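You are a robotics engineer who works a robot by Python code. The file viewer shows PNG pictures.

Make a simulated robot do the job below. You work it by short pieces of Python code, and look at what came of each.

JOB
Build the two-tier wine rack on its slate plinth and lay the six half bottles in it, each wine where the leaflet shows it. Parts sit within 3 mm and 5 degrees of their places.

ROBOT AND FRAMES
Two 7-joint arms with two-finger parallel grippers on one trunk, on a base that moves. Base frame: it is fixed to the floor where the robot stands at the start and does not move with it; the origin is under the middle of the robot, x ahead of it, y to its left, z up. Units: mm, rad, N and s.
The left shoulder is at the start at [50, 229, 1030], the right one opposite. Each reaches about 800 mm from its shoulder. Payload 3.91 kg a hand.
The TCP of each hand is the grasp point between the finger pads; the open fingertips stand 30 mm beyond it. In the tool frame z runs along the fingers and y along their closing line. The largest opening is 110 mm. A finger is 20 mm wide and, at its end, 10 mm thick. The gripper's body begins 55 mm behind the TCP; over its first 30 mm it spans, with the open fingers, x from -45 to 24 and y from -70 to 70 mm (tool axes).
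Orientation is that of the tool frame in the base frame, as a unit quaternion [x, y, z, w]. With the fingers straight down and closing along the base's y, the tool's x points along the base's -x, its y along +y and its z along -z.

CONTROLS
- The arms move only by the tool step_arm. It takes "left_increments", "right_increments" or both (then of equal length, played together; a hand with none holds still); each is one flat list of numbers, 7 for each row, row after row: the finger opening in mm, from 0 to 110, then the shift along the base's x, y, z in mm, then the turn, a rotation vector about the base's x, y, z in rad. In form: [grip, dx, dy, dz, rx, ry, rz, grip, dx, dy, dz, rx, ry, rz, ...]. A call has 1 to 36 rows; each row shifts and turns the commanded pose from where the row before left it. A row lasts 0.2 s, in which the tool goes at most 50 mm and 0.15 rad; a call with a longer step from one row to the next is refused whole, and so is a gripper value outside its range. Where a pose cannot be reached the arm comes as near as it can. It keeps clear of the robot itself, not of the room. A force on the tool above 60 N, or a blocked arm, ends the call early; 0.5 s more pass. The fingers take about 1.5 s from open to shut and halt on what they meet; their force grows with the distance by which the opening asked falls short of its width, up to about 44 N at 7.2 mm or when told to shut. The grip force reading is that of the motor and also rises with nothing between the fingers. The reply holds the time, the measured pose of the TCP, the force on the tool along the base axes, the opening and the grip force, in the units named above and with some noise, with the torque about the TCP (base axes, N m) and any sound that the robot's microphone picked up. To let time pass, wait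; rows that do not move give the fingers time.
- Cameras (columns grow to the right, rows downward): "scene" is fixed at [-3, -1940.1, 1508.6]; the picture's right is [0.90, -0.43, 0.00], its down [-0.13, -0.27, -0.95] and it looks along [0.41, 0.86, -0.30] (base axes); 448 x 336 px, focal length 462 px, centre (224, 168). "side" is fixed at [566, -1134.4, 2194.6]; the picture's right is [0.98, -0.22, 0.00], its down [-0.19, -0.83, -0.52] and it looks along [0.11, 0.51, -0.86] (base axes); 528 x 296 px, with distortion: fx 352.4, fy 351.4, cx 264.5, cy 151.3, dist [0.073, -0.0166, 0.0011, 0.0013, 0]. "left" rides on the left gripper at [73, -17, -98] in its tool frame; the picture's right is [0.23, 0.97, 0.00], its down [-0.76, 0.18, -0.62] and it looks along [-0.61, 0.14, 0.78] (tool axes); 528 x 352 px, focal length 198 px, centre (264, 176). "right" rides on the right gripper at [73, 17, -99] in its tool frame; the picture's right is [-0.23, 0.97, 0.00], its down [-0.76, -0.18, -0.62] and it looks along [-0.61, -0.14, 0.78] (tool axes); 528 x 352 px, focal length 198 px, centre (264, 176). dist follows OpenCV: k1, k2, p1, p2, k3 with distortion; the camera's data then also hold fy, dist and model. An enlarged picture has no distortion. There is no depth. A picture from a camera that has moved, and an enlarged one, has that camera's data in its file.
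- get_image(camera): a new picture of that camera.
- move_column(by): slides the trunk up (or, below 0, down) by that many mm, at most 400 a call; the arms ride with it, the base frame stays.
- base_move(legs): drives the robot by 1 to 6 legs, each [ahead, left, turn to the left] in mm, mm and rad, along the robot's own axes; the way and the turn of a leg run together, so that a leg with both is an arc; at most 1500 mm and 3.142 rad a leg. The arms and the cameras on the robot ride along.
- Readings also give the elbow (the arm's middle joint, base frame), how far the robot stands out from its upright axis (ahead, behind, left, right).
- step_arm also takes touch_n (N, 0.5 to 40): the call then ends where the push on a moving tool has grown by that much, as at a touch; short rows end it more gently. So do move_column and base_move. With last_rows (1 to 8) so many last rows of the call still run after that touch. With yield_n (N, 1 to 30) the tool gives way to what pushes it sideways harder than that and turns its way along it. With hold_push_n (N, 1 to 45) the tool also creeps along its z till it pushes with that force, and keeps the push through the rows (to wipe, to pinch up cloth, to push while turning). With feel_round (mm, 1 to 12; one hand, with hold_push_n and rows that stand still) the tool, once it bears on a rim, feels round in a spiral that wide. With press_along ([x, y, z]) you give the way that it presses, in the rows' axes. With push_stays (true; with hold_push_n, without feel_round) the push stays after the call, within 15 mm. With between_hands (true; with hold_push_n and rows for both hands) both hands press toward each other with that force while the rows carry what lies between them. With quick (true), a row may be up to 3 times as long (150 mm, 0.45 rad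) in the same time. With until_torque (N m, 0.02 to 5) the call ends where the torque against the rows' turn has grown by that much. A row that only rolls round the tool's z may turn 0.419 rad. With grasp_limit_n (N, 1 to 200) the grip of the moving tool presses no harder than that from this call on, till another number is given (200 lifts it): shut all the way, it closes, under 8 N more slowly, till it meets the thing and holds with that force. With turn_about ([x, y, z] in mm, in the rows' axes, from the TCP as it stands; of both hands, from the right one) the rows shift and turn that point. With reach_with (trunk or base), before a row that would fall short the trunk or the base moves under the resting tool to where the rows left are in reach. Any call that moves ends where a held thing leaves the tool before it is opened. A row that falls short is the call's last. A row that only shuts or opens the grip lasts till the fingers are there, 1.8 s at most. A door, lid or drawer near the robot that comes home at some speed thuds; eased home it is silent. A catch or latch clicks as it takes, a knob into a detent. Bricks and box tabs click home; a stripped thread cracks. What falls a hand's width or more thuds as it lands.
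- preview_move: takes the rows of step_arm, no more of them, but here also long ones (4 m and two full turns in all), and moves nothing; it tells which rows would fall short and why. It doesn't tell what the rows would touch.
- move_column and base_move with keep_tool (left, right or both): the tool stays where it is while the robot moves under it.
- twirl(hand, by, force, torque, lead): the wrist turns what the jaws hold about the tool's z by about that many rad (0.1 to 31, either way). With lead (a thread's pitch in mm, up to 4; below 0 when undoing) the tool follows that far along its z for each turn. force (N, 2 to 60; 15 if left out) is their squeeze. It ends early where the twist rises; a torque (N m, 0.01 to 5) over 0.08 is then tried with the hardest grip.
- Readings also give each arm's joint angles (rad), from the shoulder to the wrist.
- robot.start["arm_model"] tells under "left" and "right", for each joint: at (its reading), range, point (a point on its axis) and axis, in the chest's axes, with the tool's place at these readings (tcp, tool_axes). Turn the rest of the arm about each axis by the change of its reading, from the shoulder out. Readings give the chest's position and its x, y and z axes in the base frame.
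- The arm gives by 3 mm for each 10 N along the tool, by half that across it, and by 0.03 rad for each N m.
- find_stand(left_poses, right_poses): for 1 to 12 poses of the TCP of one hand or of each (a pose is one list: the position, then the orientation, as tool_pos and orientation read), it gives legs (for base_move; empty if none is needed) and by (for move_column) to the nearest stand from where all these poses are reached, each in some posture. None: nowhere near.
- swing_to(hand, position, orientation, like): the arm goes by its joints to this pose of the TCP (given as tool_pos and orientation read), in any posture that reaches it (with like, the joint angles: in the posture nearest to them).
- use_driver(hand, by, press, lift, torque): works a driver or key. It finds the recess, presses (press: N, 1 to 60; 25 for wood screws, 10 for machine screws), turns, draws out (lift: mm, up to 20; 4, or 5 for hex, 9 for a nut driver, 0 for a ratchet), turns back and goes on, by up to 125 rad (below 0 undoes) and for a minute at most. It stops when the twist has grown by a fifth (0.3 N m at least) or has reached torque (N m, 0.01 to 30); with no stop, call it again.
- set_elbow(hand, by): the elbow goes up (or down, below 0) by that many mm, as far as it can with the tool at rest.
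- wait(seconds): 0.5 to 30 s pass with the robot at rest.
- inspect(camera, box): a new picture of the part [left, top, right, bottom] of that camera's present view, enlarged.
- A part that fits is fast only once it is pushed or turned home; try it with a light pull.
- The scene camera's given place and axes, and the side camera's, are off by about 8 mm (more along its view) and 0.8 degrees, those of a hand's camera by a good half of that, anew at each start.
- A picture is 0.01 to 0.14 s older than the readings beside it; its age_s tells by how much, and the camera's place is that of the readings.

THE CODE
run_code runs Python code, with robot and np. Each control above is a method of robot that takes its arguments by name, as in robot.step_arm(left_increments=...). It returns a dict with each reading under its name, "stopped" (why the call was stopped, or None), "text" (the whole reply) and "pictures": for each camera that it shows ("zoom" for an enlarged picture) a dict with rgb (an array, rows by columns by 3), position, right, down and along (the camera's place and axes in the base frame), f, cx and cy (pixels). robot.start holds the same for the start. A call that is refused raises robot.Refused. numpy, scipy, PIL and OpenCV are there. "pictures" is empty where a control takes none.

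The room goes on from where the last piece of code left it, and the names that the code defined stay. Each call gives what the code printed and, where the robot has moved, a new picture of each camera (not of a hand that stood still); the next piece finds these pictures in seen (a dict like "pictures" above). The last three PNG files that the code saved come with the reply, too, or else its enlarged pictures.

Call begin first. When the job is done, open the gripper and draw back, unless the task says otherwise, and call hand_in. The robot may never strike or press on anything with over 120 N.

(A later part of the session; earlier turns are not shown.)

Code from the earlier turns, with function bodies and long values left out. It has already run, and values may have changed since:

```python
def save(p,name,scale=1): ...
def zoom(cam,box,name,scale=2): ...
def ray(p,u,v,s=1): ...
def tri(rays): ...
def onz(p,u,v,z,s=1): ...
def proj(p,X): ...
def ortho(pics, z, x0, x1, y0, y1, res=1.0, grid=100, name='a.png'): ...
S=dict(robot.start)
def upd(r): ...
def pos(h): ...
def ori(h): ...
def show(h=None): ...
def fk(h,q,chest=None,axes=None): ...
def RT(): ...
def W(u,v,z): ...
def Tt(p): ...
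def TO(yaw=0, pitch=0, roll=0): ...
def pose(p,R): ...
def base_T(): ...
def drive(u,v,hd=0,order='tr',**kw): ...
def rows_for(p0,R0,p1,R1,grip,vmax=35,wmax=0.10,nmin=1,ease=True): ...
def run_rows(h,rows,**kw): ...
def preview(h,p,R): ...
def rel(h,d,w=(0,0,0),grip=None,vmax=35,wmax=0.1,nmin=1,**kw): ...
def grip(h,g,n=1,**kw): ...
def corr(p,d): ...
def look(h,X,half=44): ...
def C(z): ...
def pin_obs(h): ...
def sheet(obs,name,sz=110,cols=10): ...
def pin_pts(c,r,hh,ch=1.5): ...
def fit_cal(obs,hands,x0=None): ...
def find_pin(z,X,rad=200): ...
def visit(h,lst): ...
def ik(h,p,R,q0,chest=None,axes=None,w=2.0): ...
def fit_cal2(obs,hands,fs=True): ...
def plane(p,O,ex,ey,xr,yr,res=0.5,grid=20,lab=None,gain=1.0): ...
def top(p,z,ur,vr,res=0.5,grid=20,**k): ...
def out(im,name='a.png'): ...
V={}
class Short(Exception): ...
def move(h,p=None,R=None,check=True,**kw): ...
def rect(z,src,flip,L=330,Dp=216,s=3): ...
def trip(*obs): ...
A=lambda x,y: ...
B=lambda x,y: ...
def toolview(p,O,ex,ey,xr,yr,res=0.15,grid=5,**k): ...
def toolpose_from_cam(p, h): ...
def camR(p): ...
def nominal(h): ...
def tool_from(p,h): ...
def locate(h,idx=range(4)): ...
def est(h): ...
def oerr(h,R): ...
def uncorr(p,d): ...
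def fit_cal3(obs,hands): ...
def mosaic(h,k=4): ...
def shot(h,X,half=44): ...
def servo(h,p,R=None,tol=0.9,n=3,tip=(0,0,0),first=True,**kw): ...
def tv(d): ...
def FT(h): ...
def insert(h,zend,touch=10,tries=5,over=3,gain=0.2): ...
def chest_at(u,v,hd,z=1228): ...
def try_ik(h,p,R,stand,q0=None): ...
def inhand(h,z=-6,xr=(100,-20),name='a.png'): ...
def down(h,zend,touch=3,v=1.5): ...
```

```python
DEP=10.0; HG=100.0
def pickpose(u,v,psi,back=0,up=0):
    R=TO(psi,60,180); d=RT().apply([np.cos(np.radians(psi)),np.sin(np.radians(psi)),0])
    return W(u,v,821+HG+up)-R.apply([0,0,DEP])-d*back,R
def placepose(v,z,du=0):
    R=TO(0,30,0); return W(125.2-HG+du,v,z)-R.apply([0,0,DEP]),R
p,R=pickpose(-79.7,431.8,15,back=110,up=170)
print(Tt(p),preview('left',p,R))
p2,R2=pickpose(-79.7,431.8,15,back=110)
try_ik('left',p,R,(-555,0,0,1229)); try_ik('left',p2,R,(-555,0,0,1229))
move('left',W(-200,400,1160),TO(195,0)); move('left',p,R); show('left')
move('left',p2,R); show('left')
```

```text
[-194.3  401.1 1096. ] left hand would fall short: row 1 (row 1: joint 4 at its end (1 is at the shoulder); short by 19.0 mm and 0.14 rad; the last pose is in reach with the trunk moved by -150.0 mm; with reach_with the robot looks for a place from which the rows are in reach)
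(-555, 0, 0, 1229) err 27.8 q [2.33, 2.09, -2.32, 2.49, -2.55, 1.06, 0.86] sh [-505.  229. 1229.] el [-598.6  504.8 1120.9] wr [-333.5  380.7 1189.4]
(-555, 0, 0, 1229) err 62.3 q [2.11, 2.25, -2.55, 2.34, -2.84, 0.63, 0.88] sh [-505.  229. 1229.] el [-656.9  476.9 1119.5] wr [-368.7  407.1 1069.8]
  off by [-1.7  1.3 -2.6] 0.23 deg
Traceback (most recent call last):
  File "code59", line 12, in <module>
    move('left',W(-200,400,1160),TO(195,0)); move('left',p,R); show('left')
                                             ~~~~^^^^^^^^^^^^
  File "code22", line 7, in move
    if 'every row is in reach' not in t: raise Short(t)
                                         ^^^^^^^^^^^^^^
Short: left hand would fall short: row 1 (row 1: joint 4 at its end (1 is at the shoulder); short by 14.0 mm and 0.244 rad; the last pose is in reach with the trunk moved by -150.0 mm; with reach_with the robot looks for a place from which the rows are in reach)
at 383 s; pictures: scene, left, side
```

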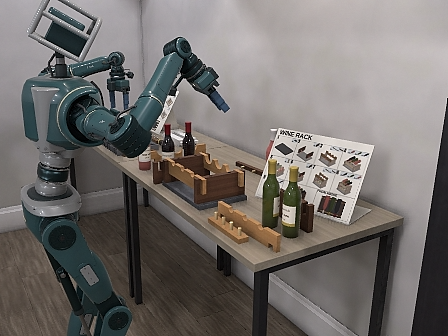

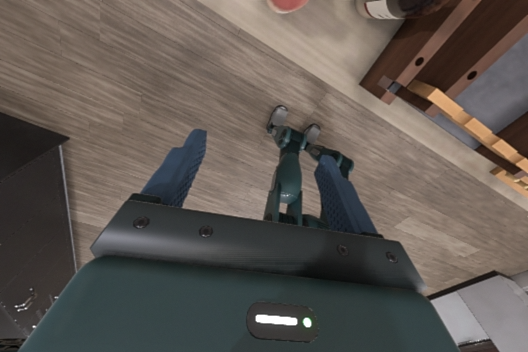

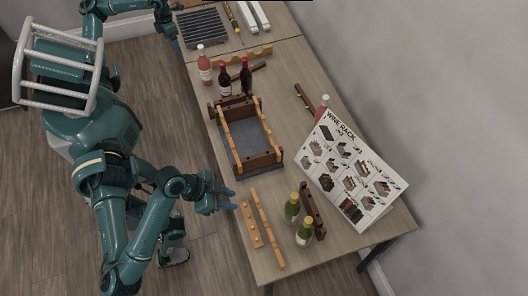

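```python
show('left')
q0=S['left_joint angles']
for st in [(-720,60,0,1229),(-720,60,0,1150),(-740,160,0,1150),(-740,160,0,1229)]:
    q=q0
    for b,u_ in [(90,170),(90,0),(0,0),(0,170)]:
        p,R=pickpose(-79.7,431.8,10,back=b,up=u_); q=try_ik('left',p,R,st,q)
    print()
```

```text
left p [ 445.   107.5 1157.4] x [0.93, 0.368, 0.004] z [0.004, 0.001, -1.0] F [-0.8, 1.4, -0.6] M [0.02, 0.03, 0.01] open 90.0 gf 0.1 
   q [2.276, 1.447, -1.925, 1.976, -1.356, 1.852, 0.808] elb [176.8, 210.6, 1260.5]
t 383.4 base [139.8, -332.0, 0.113] chest [136.6, -331.7, 1227.5] out [447.0, 295.0, 596.0, 600.0] stopped None
(-720, 60, 0, 1229) err 0.1 q [1.81, 1.27, -1.97, 2.07, -2.65, 0.95, 1.42] sh [-670.  289. 1229.] el [-561.9  579.7 1247.2] wr [-338.9  386.  1191.1]
(-720, 60, 0, 1229) err 25.8 q [0.1, 0.11, 0.3, 1.82, -2.84, 0.9, -0.19] sh [-670.  289. 1229.] el [-619.6  328.8  925. ] wr [-345.3  411.1 1016.4]
(-720, 60, 0, 1229) err 17.7 q [0.54, 0.75, -0.58, 1.44, -2.84, 0.71, 0.73] sh [-670.  289. 1229.] el [-535.9  493.4 1037.2] wr [-245.6  415.6 1030.5]
(-720, 60, 0, 1229) err 0.0 q [0.77, 0.84, -0.53, 1.68, -2.69, 1.1, 0.68] sh [-670.  289. 1229.] el [-509.1  513.7 1087.1] wr [-250.3  401.7 1191. ]

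(-720, 60, 0, 1150) err 0.0 q [2.01, 1.27, -1.93, 2.06, -2.38, 1.03, 1.23] sh [-670.  289. 1150.] el [-568.6  580.  1189.4] wr [-338.9  386.1 1191. ]
(-720, 60, 0, 1150) err 10.3 q [0.46, 1.08, -0.63, 1.97, -2.84, 0.98, 1.05] sh [-670.  289. 1150.] el [-586.4  557.3 1017.4] wr [-335.5  392.  1029.2]
(-720, 60, 0, 1150) err 0.0 q [0.68, 0.87, -0.7, 1.6, -2.82, 0.88, 0.87] sh [-670.  289. 1150.] el [-526.4  518.2  997.1] wr [-250.3  401.7 1021. ]
(-720, 60, 0, 1150) err 0.0 q [1.01, 0.9, -0.64, 1.68, -2.55, 1.22, 0.66] sh [-670.  289. 1150.] el [-489.5  523.6 1055.8] wr [-250.3  401.7 1191. ]

(-740, 160, 0, 1150) err 0.0 q [1.92, 0.97, -1.85, 2.04, -2.43, 1.22, 1.45] sh [-690.  389. 1150.] el [-508.3  633.7 1210.5] wr [-338.9  386.1 1191. ]
(-740, 160, 0, 1150) err 2.9 q [1.97, 0.65, -2.55, 1.95, -2.84, 1.02, 2.2] sh [-690.  389. 1150.] el [-450.2  568.6 1232.3] wr [-337.6  384.5 1023.1]
(-740, 160, 0, 1150) err 0.0 q [1.89, 0.55, -2.52, 1.58, -2.76, 0.76, 2.13] sh [-690.  389. 1150.] el [-428.2  541.4 1219. ] wr [-250.3  401.7 1021. ]
(-740, 160, 0, 1150) err 0.0 q [2.31, 0.57, -2.54, 1.66, -2.24, 0.7, 1.7] sh [-690.  389. 1150.] el [-481.2  547.3 1316.9] wr [-250.3  401.7 1191. ]

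(-740, 160, 0, 1229) err 0.0 q [1.73, 0.96, -1.89, 2.04, -2.66, 1.18, 1.59] sh [-690.  389. 1229.] el [-498.9  632.7 1253.9] wr [-338.9  386.1 1191. ]
(-740, 160, 0, 1229) err 27.2 q [1.78, 0.53, -2.55, 1.79, -2.84, 1.03, 2.29] sh [-690.  389. 1229.] el [-419.1  535.7 1269.1] wr [-325.   368.5 1037.6]
(-740, 160, 0, 1229) err 10.5 q [1.71, 0.45, -2.55, 1.42, -2.84, 0.75, 2.27] sh [-690.  389. 1229.] el [-406.9  515.1 1250.6] wr [-244.6  395.7 1027.4]
(-740, 160, 0, 1229) err 0.0 q [2.13, 0.57, -2.55, 1.66, -2.51, 0.72, 1.93] sh [-690.  389. 1229.] el [-454.8  547.1 1356.5] wr [-250.3  401.7 1191. ]
at 383 s; pictures: none, as the robot has not moved
```

```python
for st in [(-740,160,0,1080),(-740,160,0,1020),(-740,260,0,1040),(-700,280,0,1040)]:
    q=q0
    for b,u_ in [(90,170),(90,0),(0,0),(0,170)]:
        p,R=pickpose(-79.7,431.8,0,back=b,up=u_); q=try_ik('left',p,R,st,q)
    print()
```

```text
(-740, 160, 0, 1080) err 0.0 q [2.08, 1.08, -1.81, 1.99, -2.16, 1.06, 1.1] sh [-690.  389. 1080.] el [-543.8  652.5 1155.6] wr [-342.9  431.8 1191. ]
(-740, 160, 0, 1080) err 0.0 q [1.68, 1.09, -1.91, 2.04, -2.72, 0.91, 1.46] sh [-690.  389. 1080.] el [-530.8  655.6 1091.6] wr [-342.9  431.8 1021. ]
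(-740, 160, 0, 1080) err 0.0 q [1.67, 0.88, -1.9, 1.65, -2.59, 0.74, 1.37] sh [-690.  389. 1080.] el [-478.5  616.1 1095.3] wr [-252.9  431.7 1021. ]
(-740, 160, 0, 1080) err 0.0 q [1.96, 0.87, -1.77, 1.6, -2.11, 0.92, 0.96] sh [-690.  389. 1080.] el [-490.   613.6 1158. ] wr [-252.9  431.7 1191. ]

(-740, 160, 0, 1020) err 0.0 q [2.19, 1.03, -1.77, 1.89, -2.0, 1.12, 0.99] sh [-690.  389. 1020.] el [-543.3  644.2 1119.5] wr [-342.9  431.8 1191. ]
(-740, 160, 0, 1020) err 0.0 q [1.84, 1.11, -1.89, 2.05, -2.51, 0.95, 1.33] sh [-690.  389. 1020.] el [-538.2  657.7 1056.1] wr [-342.9  431.8 1021. ]
(-740, 160, 0, 1020) err 0.0 q [1.8, 0.89, -1.88, 1.67, -2.41, 0.79, 1.23] sh [-690.  389. 1020.] el [-484.9  618.6 1061.7] wr [-252.9  431.7 1021. ]
(-740, 160, 0, 1020) err 0.0 q [2.05, 0.83, -1.73, 1.51, -1.98, 1.0, 0.84] sh [-690.  389. 1020.] el [-489.3  603.7 1120.9] wr [-252.9  431.7 1191. ]

(-740, 260, 0, 1040) err 0.0 q [2.12, 0.78, -1.74, 1.92, -2.11, 1.23, 1.27] sh [-690.  489. 1040.] el [-488.1  693.  1159. ] wr [-342.9  431.8 1191. ]
(-740, 260, 0, 1040) err 0.0 q [1.78, 0.81, -1.88, 2.04, -2.6, 1.16, 1.58] sh [-690.  489. 1040.] el [-465.4  699.6 1081.5] wr [-342.9  431.8 1021. ]
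(-740, 260, 0, 1040) err 0.0 q [1.75, 0.66, -1.87, 1.66, -2.52, 0.95, 1.44] sh [-690.  489. 1040.] el [-435.7  663.2 1079. ] wr [-252.9  431.7 1021. ]
(-740, 260, 0, 1040) err 0.0 q [2.0, 0.63, -1.71, 1.54, -2.11, 1.09, 1.09] sh [-690.  489. 1040.] el [-449.8  654.6 1146.8] wr [-252.9  431.7 1191. ]

(-700, 280, 0, 1040) err 0.0 q [2.15, 0.77, -1.71, 2.05, -2.1, 1.33, 1.37] sh [-650.  509. 1040.] el [-451.1  711.2 1166.8] wr [-342.9  431.8 1191. ]
(-700, 280, 0, 1040) err 0.0 q [1.8, 0.78, -1.9, 2.18, -2.61, 1.28, 1.67] sh [-650.  509. 1040.] el [-421.6  714.1 1087.8] wr [-342.9  431.8 1021. ]
(-700, 280, 0, 1040) err 0.0 q [1.77, 0.67, -1.89, 1.82, -2.55, 1.07, 1.55] sh [-650.  509. 1040.] el [-399.   686.5 1085.4] wr [-252.9  431.8 1021. ]
(-700, 280, 0, 1040) err 0.0 q [2.04, 0.65, -1.71, 1.7, -2.13, 1.18, 1.2] sh [-650.  509. 1040.] el [-417.5  680.6 1154.1] wr [-252.9  431.7 1191. ]
at 383 s; pictures: none, as the robot has not moved
```

```python
def column(z):
    r=upd(robot.move_column(by=float(z-S['chest position'][2]))); print('chest',S['chest position'][2],r['stopped'])
drive(-725,160,0)
column(1040); print(Tt(pos('left')))
p,R=pickpose(-79.7,431.8,0,back=100,up=60); move('left',p,R); show('left')
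p,R=pickpose(-79.7,431.8,0,back=75); servo('left',p,R); show('left')
V['t']=mosaic('left',4)
out(plane(V['t'],[-79.7,0,0],[0,-1,0],[0,0,1],(-520,-340),(1080,800),0.3,10),'a.png')
```

```text
base [-727.5  162.6   -0.6] None
chest 1040.2 None
[-371.1  560.8  970.2]
left p [454.1 139.2 986.1] x [0.495, 0.056, 0.867] z [0.861, 0.099, -0.498] F [-0.3, -0.6, 0.1] M [0.01, -0.02, 0.0] open 90.0 gf 0.0 
   q [2.039, 1.154, -1.957, 2.136, -2.375, 1.005, 1.283] elb [76.1, 330.8, 1092.6]
t 391.5 base [-50.5, -189.7, 0.105] chest [-51.8, -191.6, 1038.6] out [569.0, 295.0, 572.0, 599.0] stopped None
servo left [-163.   432.8  925. ] tip err [ 0.3  1.  -1. ] rot err mrad [-0.8 -2.1 -0.9]
left p [478.7 143.6 926. ] x [0.495, 0.058, 0.867] z [0.861, 0.098, -0.498] F [0.2, 0.8, 0.4] M [-0.01, 0.01, -0.01] open 90.0 gf 0.0 
   q [1.873, 1.101, -1.998, 2.049, -2.585, 0.909, 1.415] elb [95.9, 321.6, 1078.1]
t 395.8 base [-50.5, -189.7, 0.105] chest [-50.2, -192.8, 1040.6] out [594.0, 295.0, 566.0, 600.0] stopped None
at 396 s; pictures: scene, right, left, side, a.png
```

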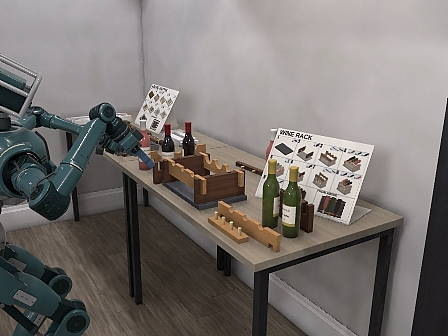

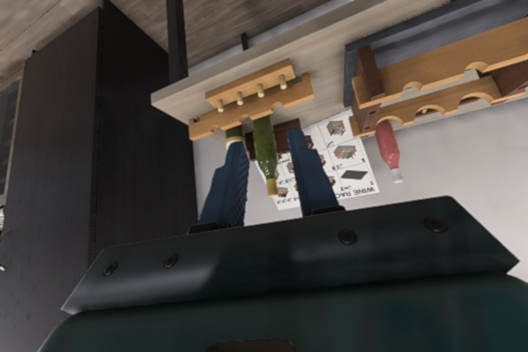

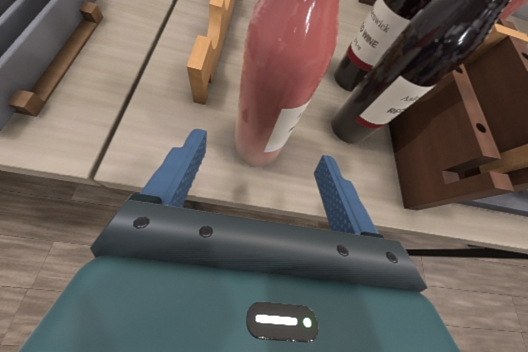

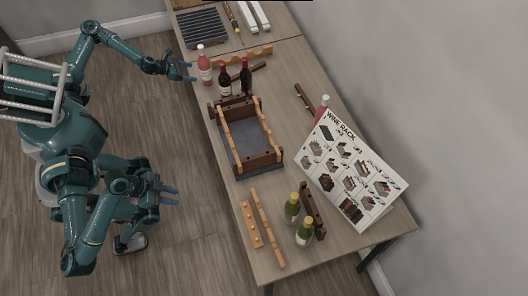

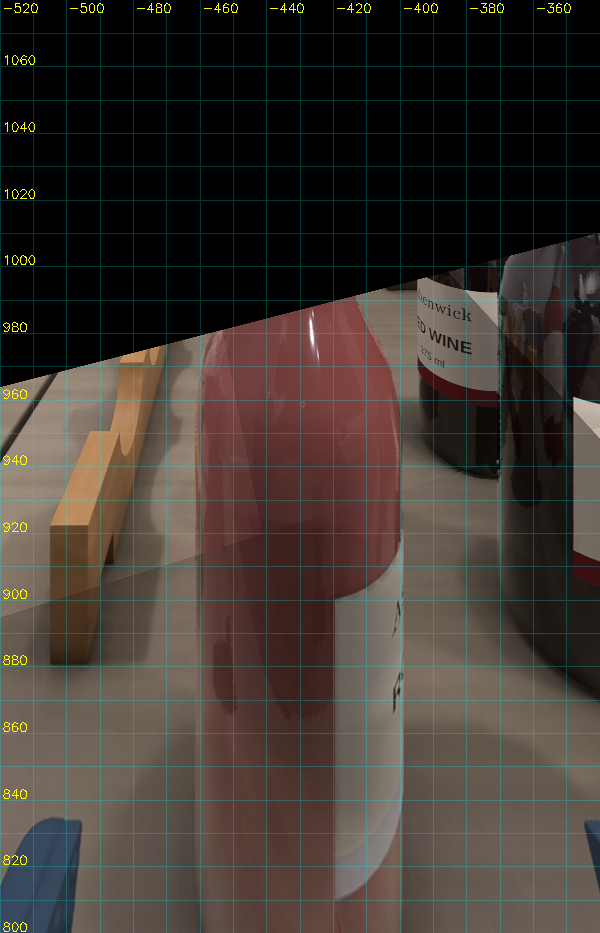

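```python
p,R=pickpose(-79.9,431.4,0,back=0); servo('left',p,R,vmax=12,touch_n=3)
grip('left',62); grip('left',0); upd(robot.wait(seconds=0.5)); tp,tR=est('left')
print(Tt(tp+tR.apply([0,0,DEP])),FT('left'),S['left_opening'],S['left_finger_force'])
G={'axis':tR.inv().apply([0,0,1]),'bottom':tR.inv().apply(W(-79.9,431.4,821)-tp)}; print(G)
V['g0']=mosaic('left',4)
rel('left',[0,0,25],vmax=6); upd(robot.wait(seconds=0.8)); print(Tt(est('left')[0]),FT('left'))
V['g1']=mosaic('left',4)
def bview(p): return toolview(p,[0,0,DEP],[np.cos(np.radians(30)),0,-np.sin(np.radians(30))],[0,1,0],(110,-30),(-50,50),res=0.2,grid=10,gain=1.3)
out(np.vstack([bview(V['g0']),bview(V['g1'])]),'a.png')
```

```text
servo left [-89.  431.7 925.4] tip err [-0.4  0.3 -0.6] rot err mrad [ 0.5 -1.8 -0.8]
[-79.9 431.6 921. ] (array([0.8, 2.1, 1.4]), [0.04, -0.02, 0.01]) 59.4 44.0
{'axis': array([ 0.9, -0. , -0.5]), 'bottom': array([-86.8,   0.3,  59.7])}
[-89.4 432.3 949.6] (array([ 0.5, -0.6, -6.2]), [-0.0, 0.07, 0.02])
at 405 s; pictures: scene, left, side, a.png
```

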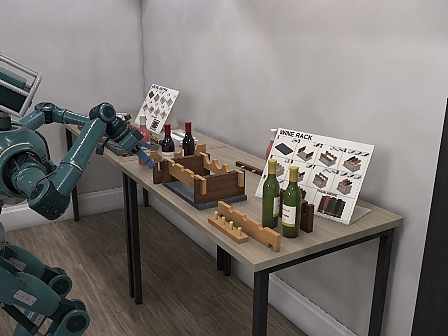

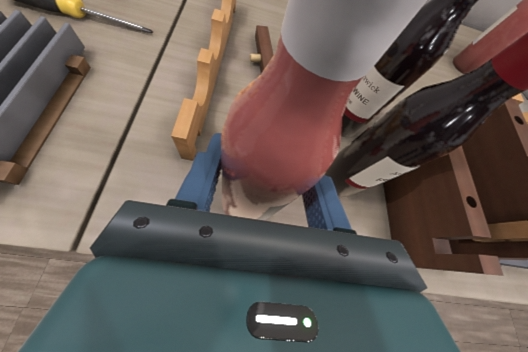

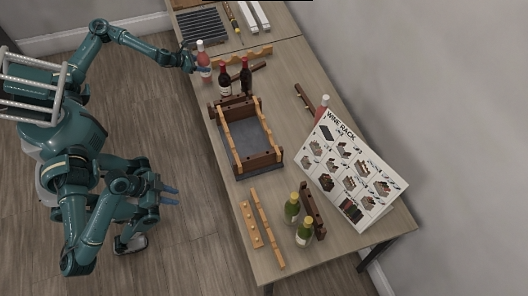

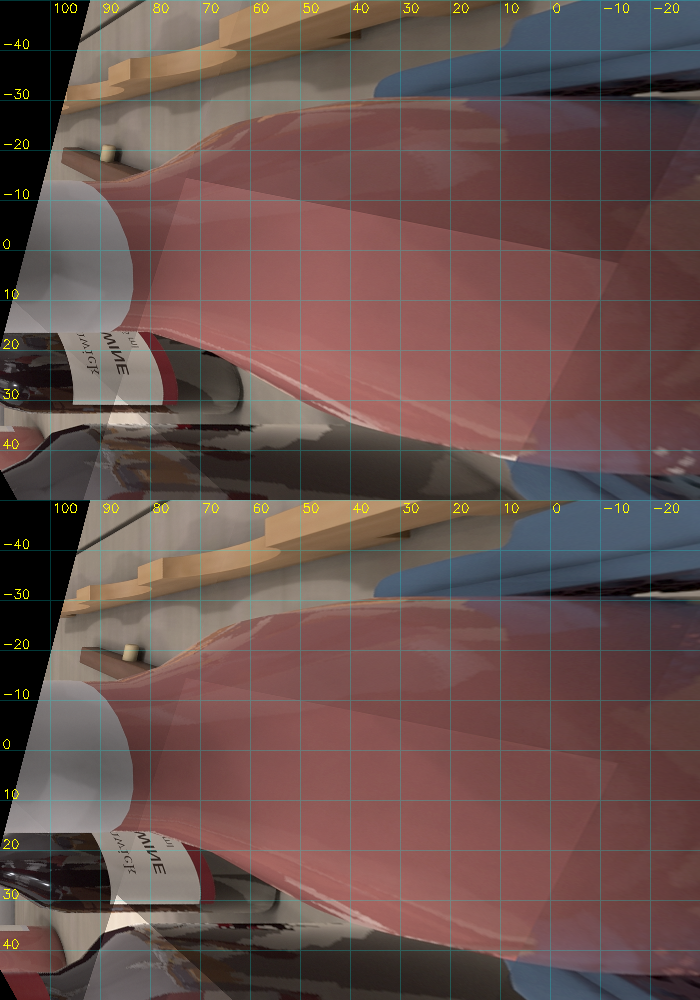

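```python
rel('left',tv([-40,0,50]),vmax=20)
column(1210); print(Tt(pos('left')))
move('left',W(-200,330,1170),TO(0,20,180),vmax=25,wmax=0.08); show('left')
print(preview('left',W(-200,300,1170),TO(0,20,90)),'|',preview('left',W(-200,300,1170),TO(0,20,-90)))
```

```text
chest 1211.3 None
[-129.3  432.4 1172.5]
left p [ 454.8   37.7 1170.5] x [0.934, 0.109, 0.341] z [0.339, 0.039, -0.94] F [-0.2, -0.8, -7.0] M [0.03, -0.08, 0.02] open 59.4 gf 44.2 
   q [2.108, 0.668, -1.866, 1.677, -1.442, 1.382, 0.983] elb [177.3, 243.4, 1335.4]
t 411.8 base [-50.5, -189.7, 0.105] chest [-49.7, -190.7, 1212.8] out [583.0, 295.0, 476.0, 599.0] stopped None
every row is in reach | every row is in reach
at 412 s; pictures: scene, right, left, side
```

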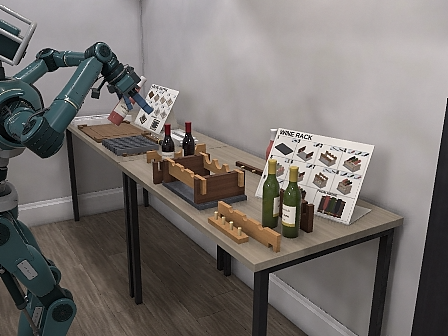

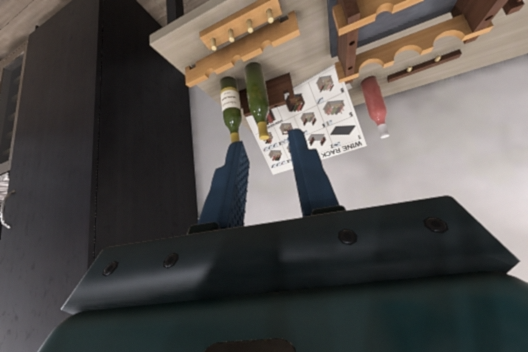

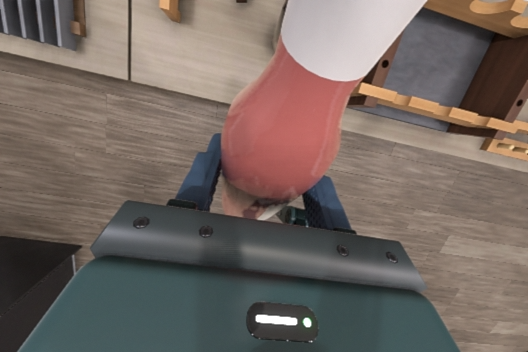

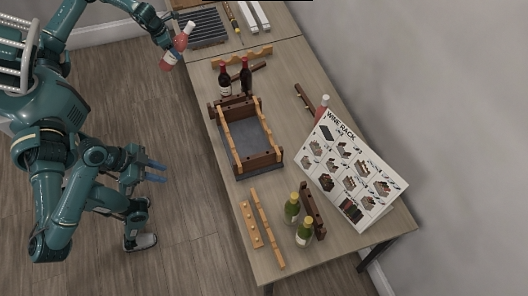

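```python
move('left',W(-200,300,1170),TO(0,15,-90),wmax=0.1); move('left',W(-180,260,1160),TO(0,30,0),wmax=0.1); show('left')
drive(-520,-40,0)
print(Tt(pos('left')),Tt(pos('right')))
p,R=placepose(-84.5+0.4,1050); move('left',p,R,vmax=25)
p,R=placepose(-84.5+0.4,985); servo('left',p,R,vmax=15); show('left')
V['g2']=mosaic('left',4); out(np.vstack([bview(V['g1']),bview(V['g2'])]),'a.png')
save(look('scene',W(0,-85,960),48),'b.png',2)
```

```text
left p [ 482.8  -30.2 1158.7] x [-0.86, -0.095, -0.501] z [0.498, 0.061, -0.865] F [0.1, -0.2, -6.4] M [-0.02, 0.06, -0.02] open 59.4 gf 43.8 
   q [2.021, 0.511, -1.805, 1.682, -1.674, 1.318, -1.944] elb [213.1, 202.4, 1332.9]
t 419.3 base [-50.5, -189.7, 0.105] chest [-50.8, -192.6, 1211.9] out [572.0, 295.0, 429.0, 599.0] stopped None
base [-520.9  -42.6   -1.1] None
[  29.7   51.6 1158.9] [-155.4 -481.8 1263.6]
servo left [ 20.6 -83.9 994.2] tip err [0.4 0.2 0.5] rot err mrad [-0.4 -1.9 -1. ]
left p [ 720.6 -349.5  994.3] x [-0.859, -0.098, -0.503] z [0.5, 0.058, -0.864] F [0.3, 0.3, -7.1] M [-0.03, 0.06, 0.02] open 59.4 gf 43.8 
   q [1.723, 0.093, -1.936, 1.484, -1.937, 1.175, -1.59] elb [514.3, -99.1, 1252.5]
t 429.2 base [178.9, -370.4, 0.096] chest [180.3, -370.5, 1212.5] out [565.0, 295.0, 302.0, 600.0] stopped None
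at 429 s; pictures: scene, right, left, side, a.png, b.png
```

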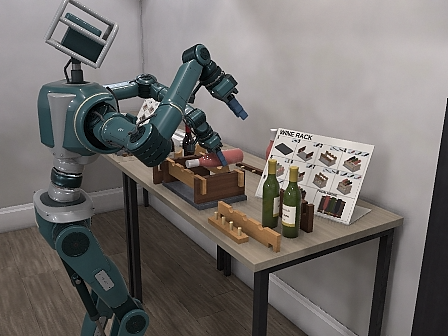

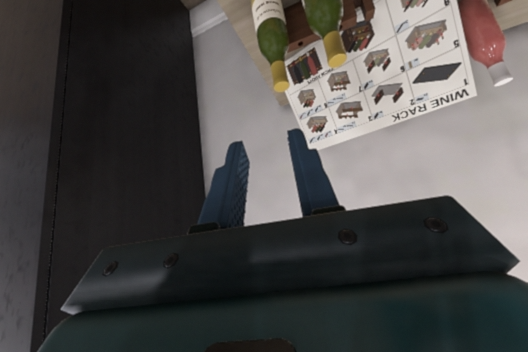

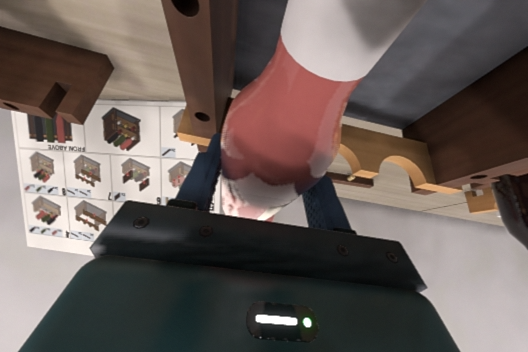

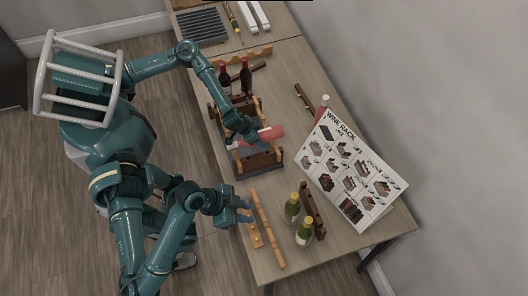

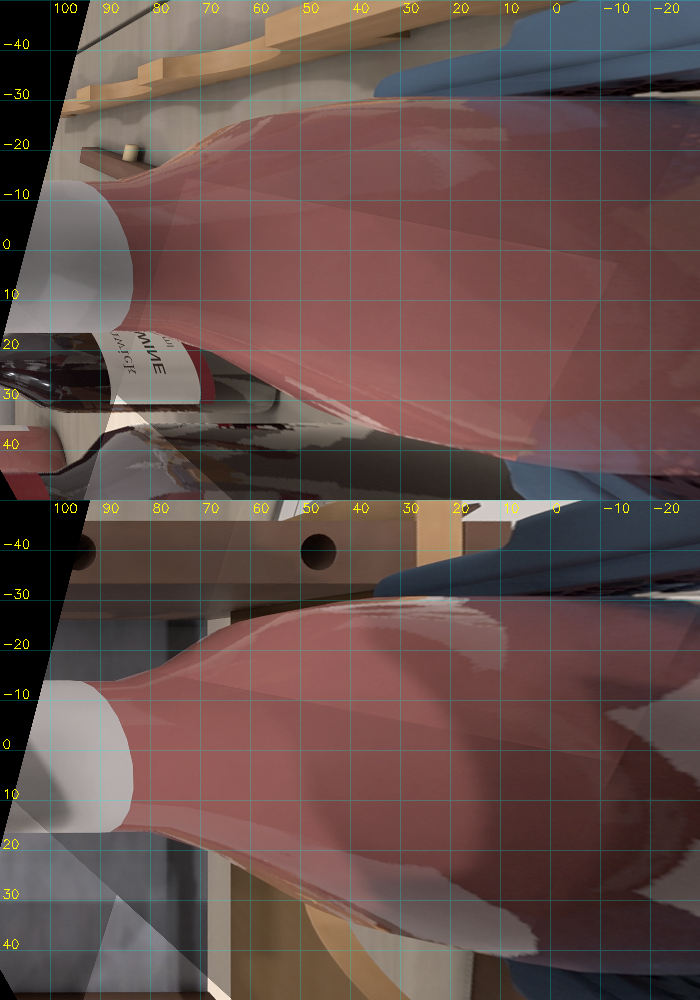

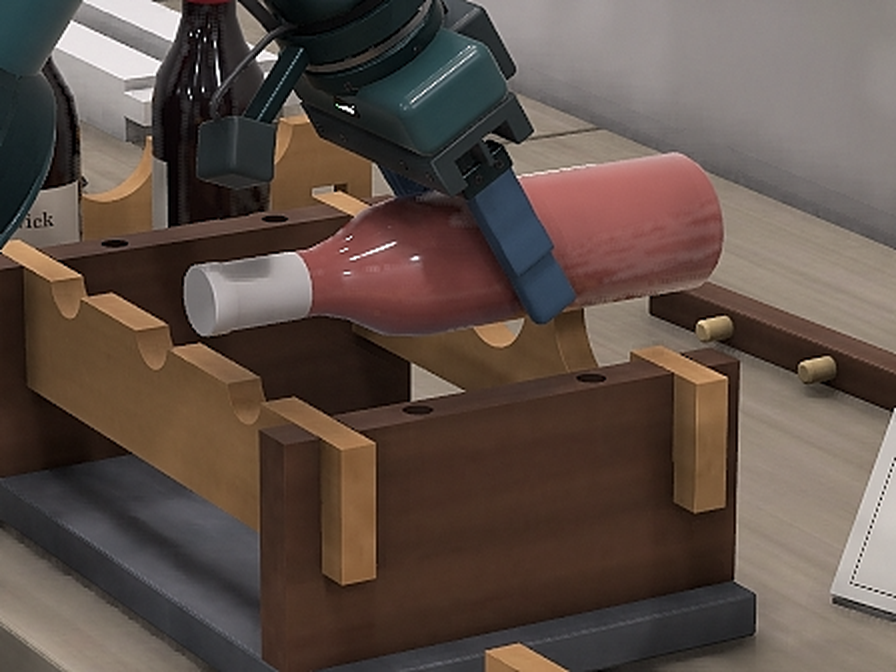

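```python
rel('left',tv([-0.8,0,0]))
p,R=placepose(-84.5+0.4,950)
down('left',p[2],touch=4,v=4)
save(look('scene',W(0,-85,945),48),'b.png',2)
```

```text
at [ 20.2 -84.6 958.6] F (array([ 1.1, -0.8, -6.8]), [-0.03, 0.07, -0.04]) (array([ 0.5, -0.1, -7.3]), [-0.0, 0.08, 0.02])
at 433 s; pictures: scene, left, side, b.png
```

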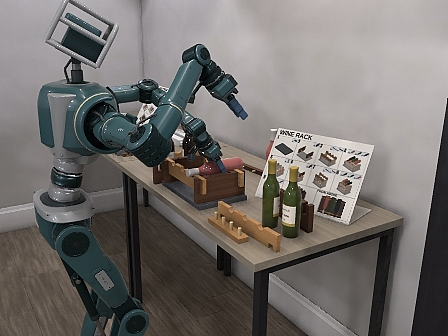

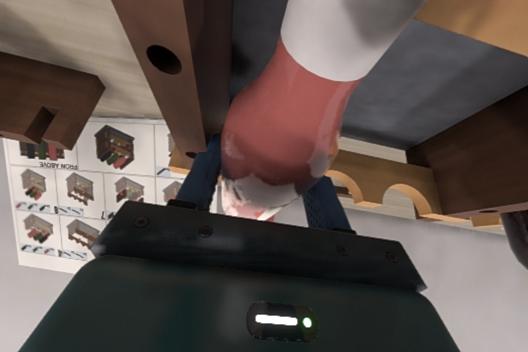

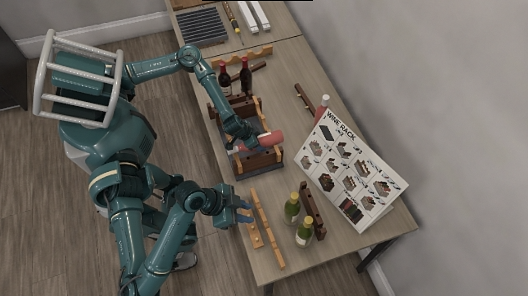

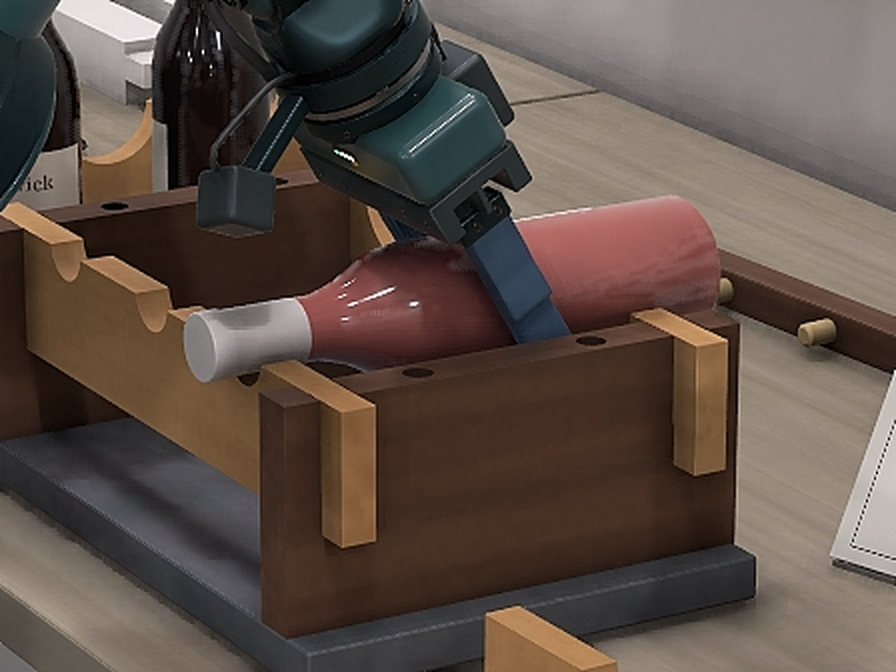

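```python
p,R=placepose(-84.1,936)
down('left',p[2],touch=5,v=1.2)
tp,tR=est('left'); print('axis point',Tt(tp+tR.apply([0,0,DEP])))
save(look('scene',W(0,-85,945),48),'b.png',2)
```

```text
STOPPED stopped in row 9 (left hand): the force on the tool changed by as much as was asked; the commanded pose now lies on the row's line, as far along as the tool got
 at [ 18.5 -84.3 951.7] F (array([-0.8,  0.1, -5.7]), [0.02, 0.02, 0.0]) (array([-0.8,  1.1, -6. ]), [0.0, 0.11, -0.04])
axis point [ 23.5 -84.3 943.1]
at 436 s; pictures: scene, left, side, b.png
```

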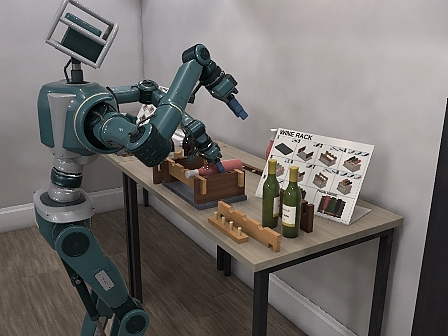

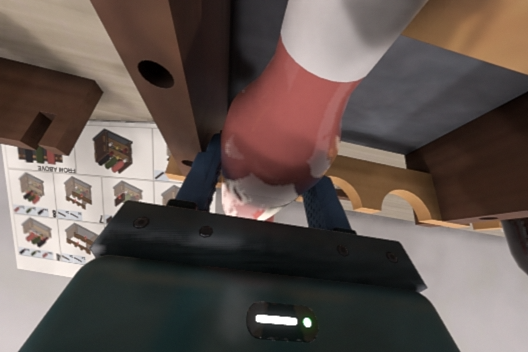

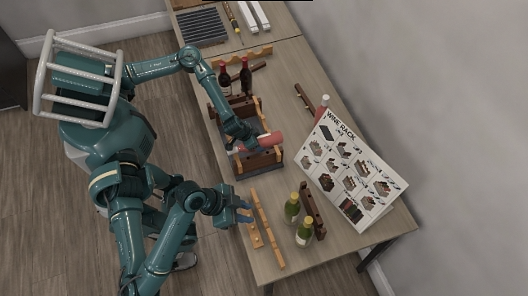

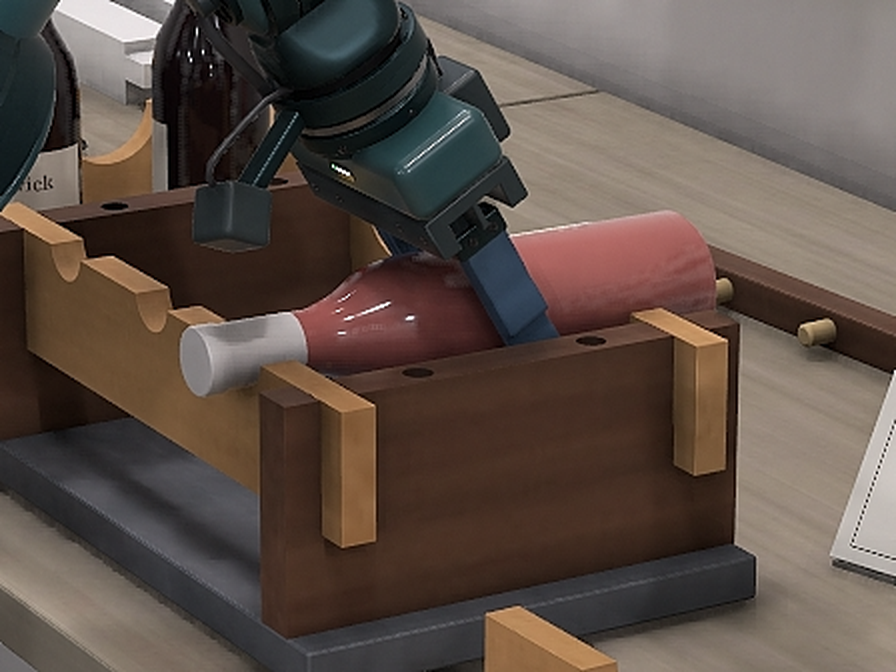

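```python
def settle(h,target=-1.0,step=0.8,n=8):
    for i in range(n):
        upd(robot.wait(seconds=0.6)); F,M=FT(h); tp,tR=est(h)
        print('  ',Tt(tp+tR.apply([0,0,DEP])),F,M)
        if F[2]>target: return True
        rel(h,[0,0,-step])
    return False
rel('left',tv([1.3,0,0]))
settle('left')
```

```text
[ 24.5 -83.8 942.7] [ 0.4  2.3 -2.9] [0.04, 0.09, -0.11]
   [ 24.4 -84.  942.7] [ 1.   1.8 -2.6] [0.03, -0.03, 0.03]
   [ 24.5 -83.9 942.6] [ 0.1  1.1 -3.2] [0.01, 0.13, 0.02]
   [ 24.5 -84.7 943.7] [0.3 0.7 0.8] [-0.03, 0.29, -0.12]
at 440 s; pictures: scene, side
```

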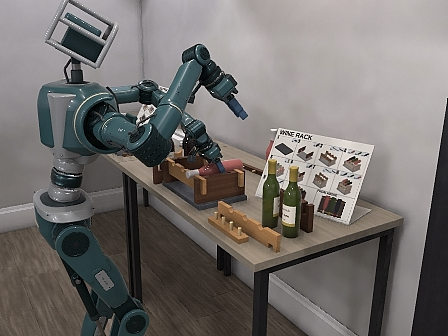

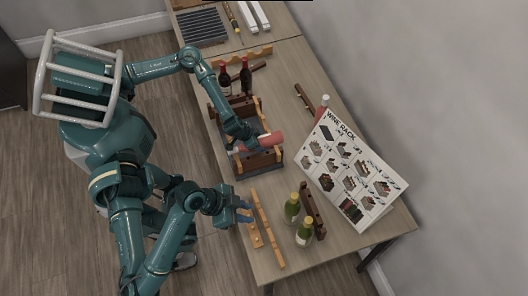

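```python
grip('left',64.5); upd(robot.wait(seconds=0.8)); print(S['left_opening'],FT('left'))
rel('left',ori('left').apply([0,0,-25]),vmax=5); print(FT('left'))
rel('left',ori('left').apply([0,0,-60]),vmax=20)
def survey(h,z=1200,name='a.png',zp=941,u=-20,v=0,k=6):
    move(h,W(u,v,z),TO(0,-5),grip=110); upd(robot.wait(seconds=0.8))
    p=mosaic(h,k); out(top(p,zp,(-135,145),(-180,180),0.3,10,gain=1.3),name); print('cam',Tt(p['position'])); return p
V['t']=survey('left',1150,u=-50,v=-30)
```

```text
64.3 (array([-0.9, -0.7, -0.1]), [-0.01, 0.01, 0.03])
(array([ 0.5, -0.1, -0.3]), [0.0, 0.01, 0.01])
cam [-123.1  -49.  1259.9]
at 448 s; pictures: scene, left, side, a.png
```

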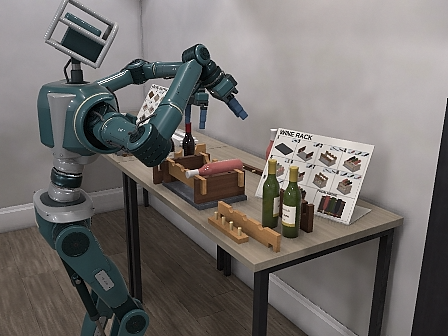

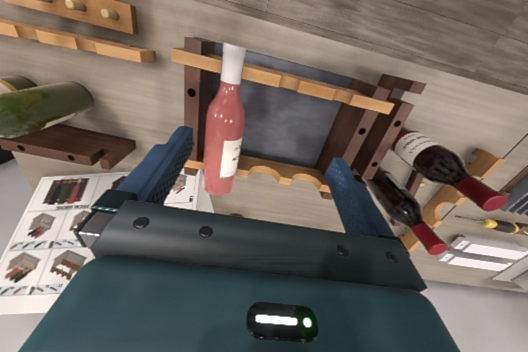

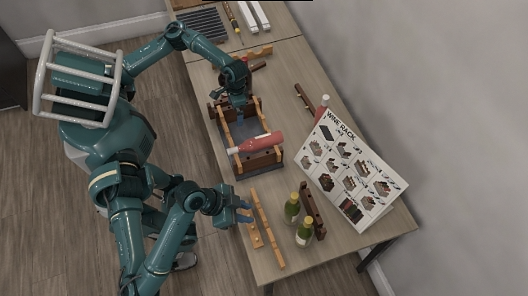

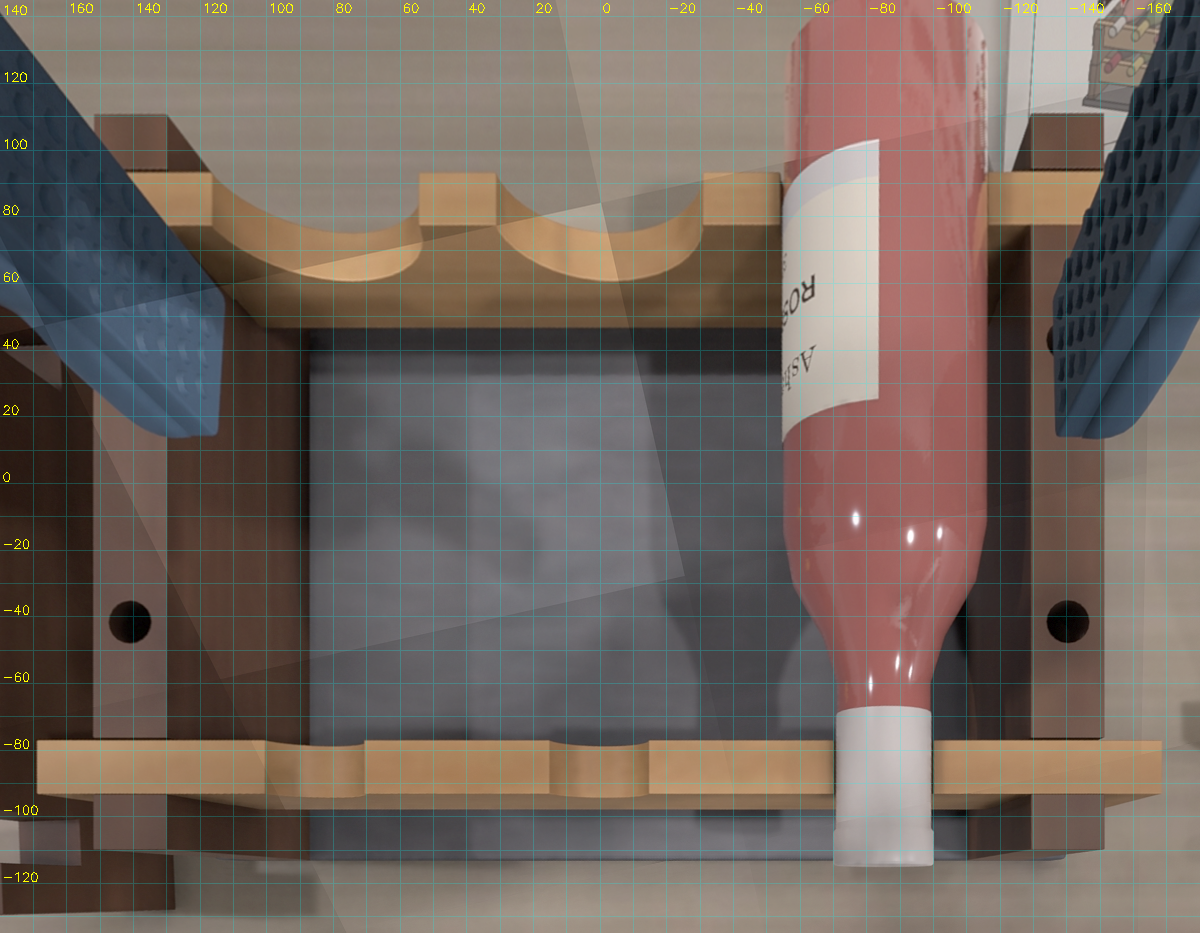

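```python
move('left',W(-40,150,1190),TO(90,0),grip=82); move('left',W(-60,250,1190),TO(180,0))
drive(-670,30,0); print(Tt(pos('left')),Tt(pos('right')))
move('left',W(-215,298,1190),TO(0,20,180))
column(1040); print(Tt(pos('left')),Tt(pos('right')))
B=(-15.3,298.0)
p,R=pickpose(*B,0,back=130,up=60); move('left',p,R)
p,R=pickpose(*B,0,back=130,up=0); move('left',p,R)
p,R=pickpose(*B,0,back=75); servo('left',p,R,vmax=20); show('left')
def front(h,B,name='a.png'):
    p=mosaic(h,4); out(plane(p,[B[0],0,0],[0,-1,0],[0,0,1],(-B[1]-60,-B[1]+60),(1000,860),0.15,10),name); print('cam',Tt(p['position'])); return p
V['t']=front('left',B)
```

```text
base [-675.6   29.6    0. ] None
[-217.4  331.1 1190. ] [-296.4 -402.1 1263.6]
chest 1041.8 None
[-214.3  297.9 1017.6] [-296.4 -401.2 1094. ]
  off by [ 2.9 -0.2  1.5] 0.16 deg
  off by [-0.8  2.6 -2.1] 0.17 deg
servo left [-98.8 299.  925.8] tip err [ 0.2  1.  -0.2] rot err mrad [-1.2 -0.1  3.5]
left p [558.2  18.1 925.4] x [0.496, 0.061, 0.866] z [0.86, 0.102, -0.5] F [0.5, -0.1, -0.2] M [0.01, 0.01, 0.01] open 81.7 gf 0.0 
   q [1.957, 1.026, -2.105, 2.012, -2.578, 0.88, 1.482] elb [179.3, 193.9, 1097.4]
t 469.3 base [16.4, -316.0, 0.115] chest [20.5, -315.0, 1041.7] out [604.0, 295.0, 556.0, 600.0] stopped None
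cam [-147.5  316.8 1050.6]
at 469 s; pictures: scene, right, left, side, a.png
```

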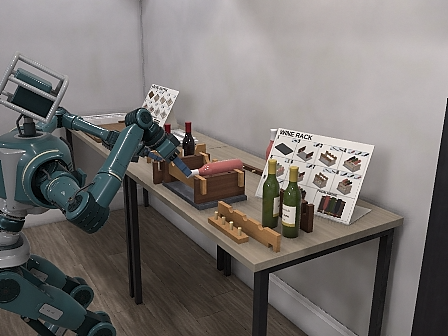

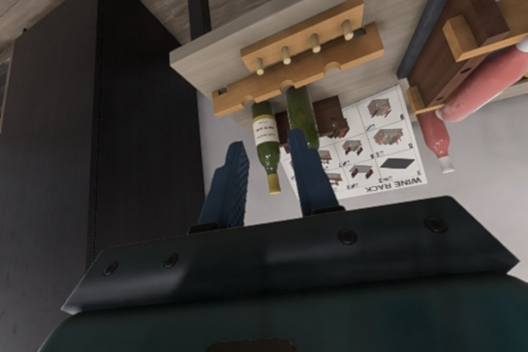

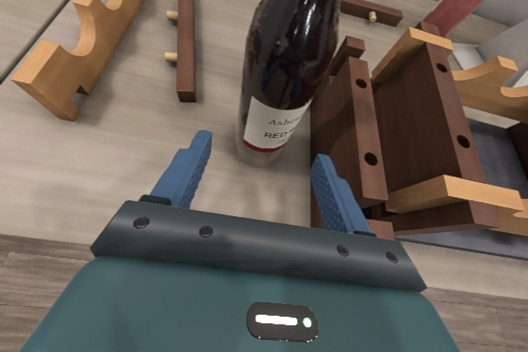

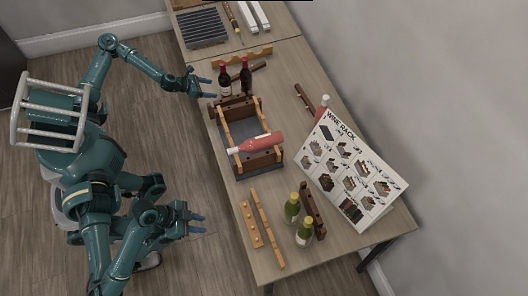

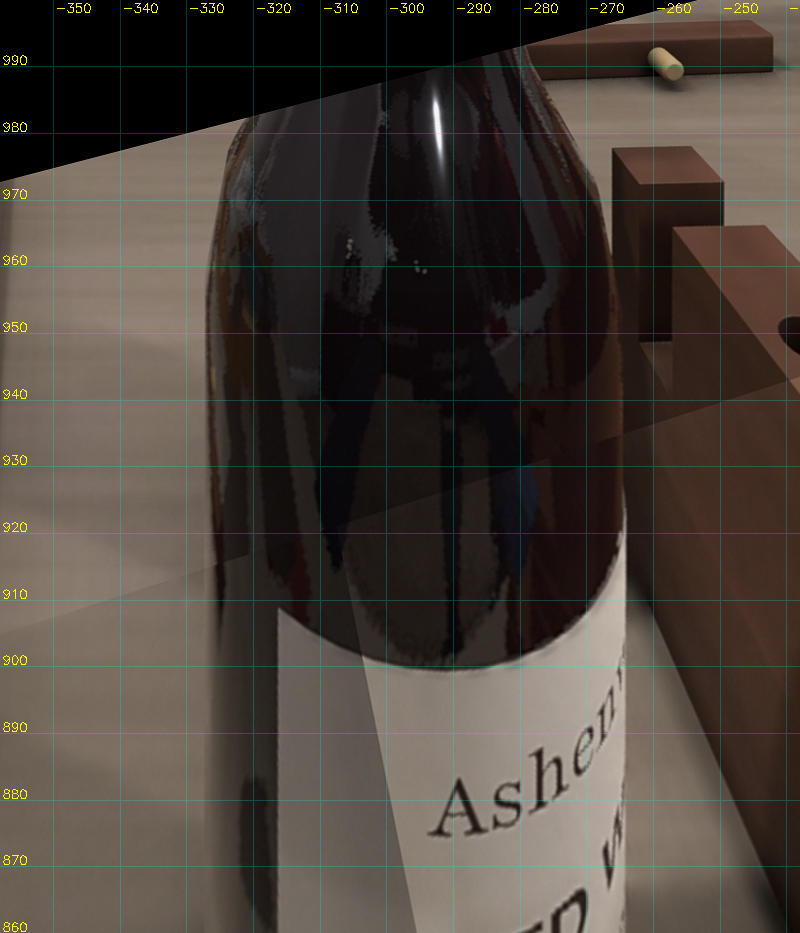

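```python
def grab(h,B,psi=0):
    p,R=pickpose(*B,psi,back=0); servo(h,p,R,vmax=12,touch_n=3)
    if np.linalg.norm(pos(h)-p)>4: raise Short('not at the bottle')
    grip(h,63); grip(h,0); upd(robot.wait(seconds=0.5)); tp,tR=est(h)
    a=Tt(tp+tR.apply([0,0,DEP])); print('axis point',a,FT(h),S[h+'_opening'],S[h+'_finger_force'])
    rel(h,[0,0,25],vmax=6); upd(robot.wait(seconds=0.8)); print(FT(h))
    return a[2]-921
dh=grab('left',(-15.3,297.0))
V['g3']=mosaic('left',4)
rel('left',tv([-30,10,50]),vmax=20)
column(1210); print(Tt(pos('left')))
move('left',W(-170,300,1190),TO(0,20,180),vmax=25,wmax=0.08)
move('left',W(-170,280,1180),TO(0,15,-90)); move('left',W(-170,200,1170),TO(0,30,0)); show('left')
V['g4']=mosaic('left',4); out(np.vstack([bview(V['g3']),bview(V['g4'])]),'a.png')
```

```text
off by [ 1.2 -3.4 -0. ] 0.36 deg
servo left [-24.4 297.8 926.9] tip err [-0.5  0.8  0.9] rot err mrad [-0.5  1.1  2.8]
axis point [-15.6 297.9 921.9] (array([-0.7, -2.1,  0.1]), [-0.12, 0.04, -0.01]) 59.5 44.1
(array([-0.5,  0.3, -7.2]), [-0.01, 0.0, 0.03])
chest 1209.8 None
[ -55.8  308.2 1170.9]
left p [ 500.   -89.4 1171.2] x [-0.862, -0.099, -0.498] z [0.494, 0.063, -0.867] F [0.8, 0.7, -6.2] M [0.04, 0.09, -0.02] open 59.5 gf 43.9 
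   q [2.194, 0.738, -1.915, 1.916, -1.593, 1.29, -1.979] elb [220.9, 136.3, 1344.5]
t 494.3 base [16.4, -316.0, 0.115] chest [22.3, -315.2, 1209.1] out [525.0, 295.0, 491.0, 599.0] stopped None
at 494 s; pictures: scene, right, left, side, a.png
```

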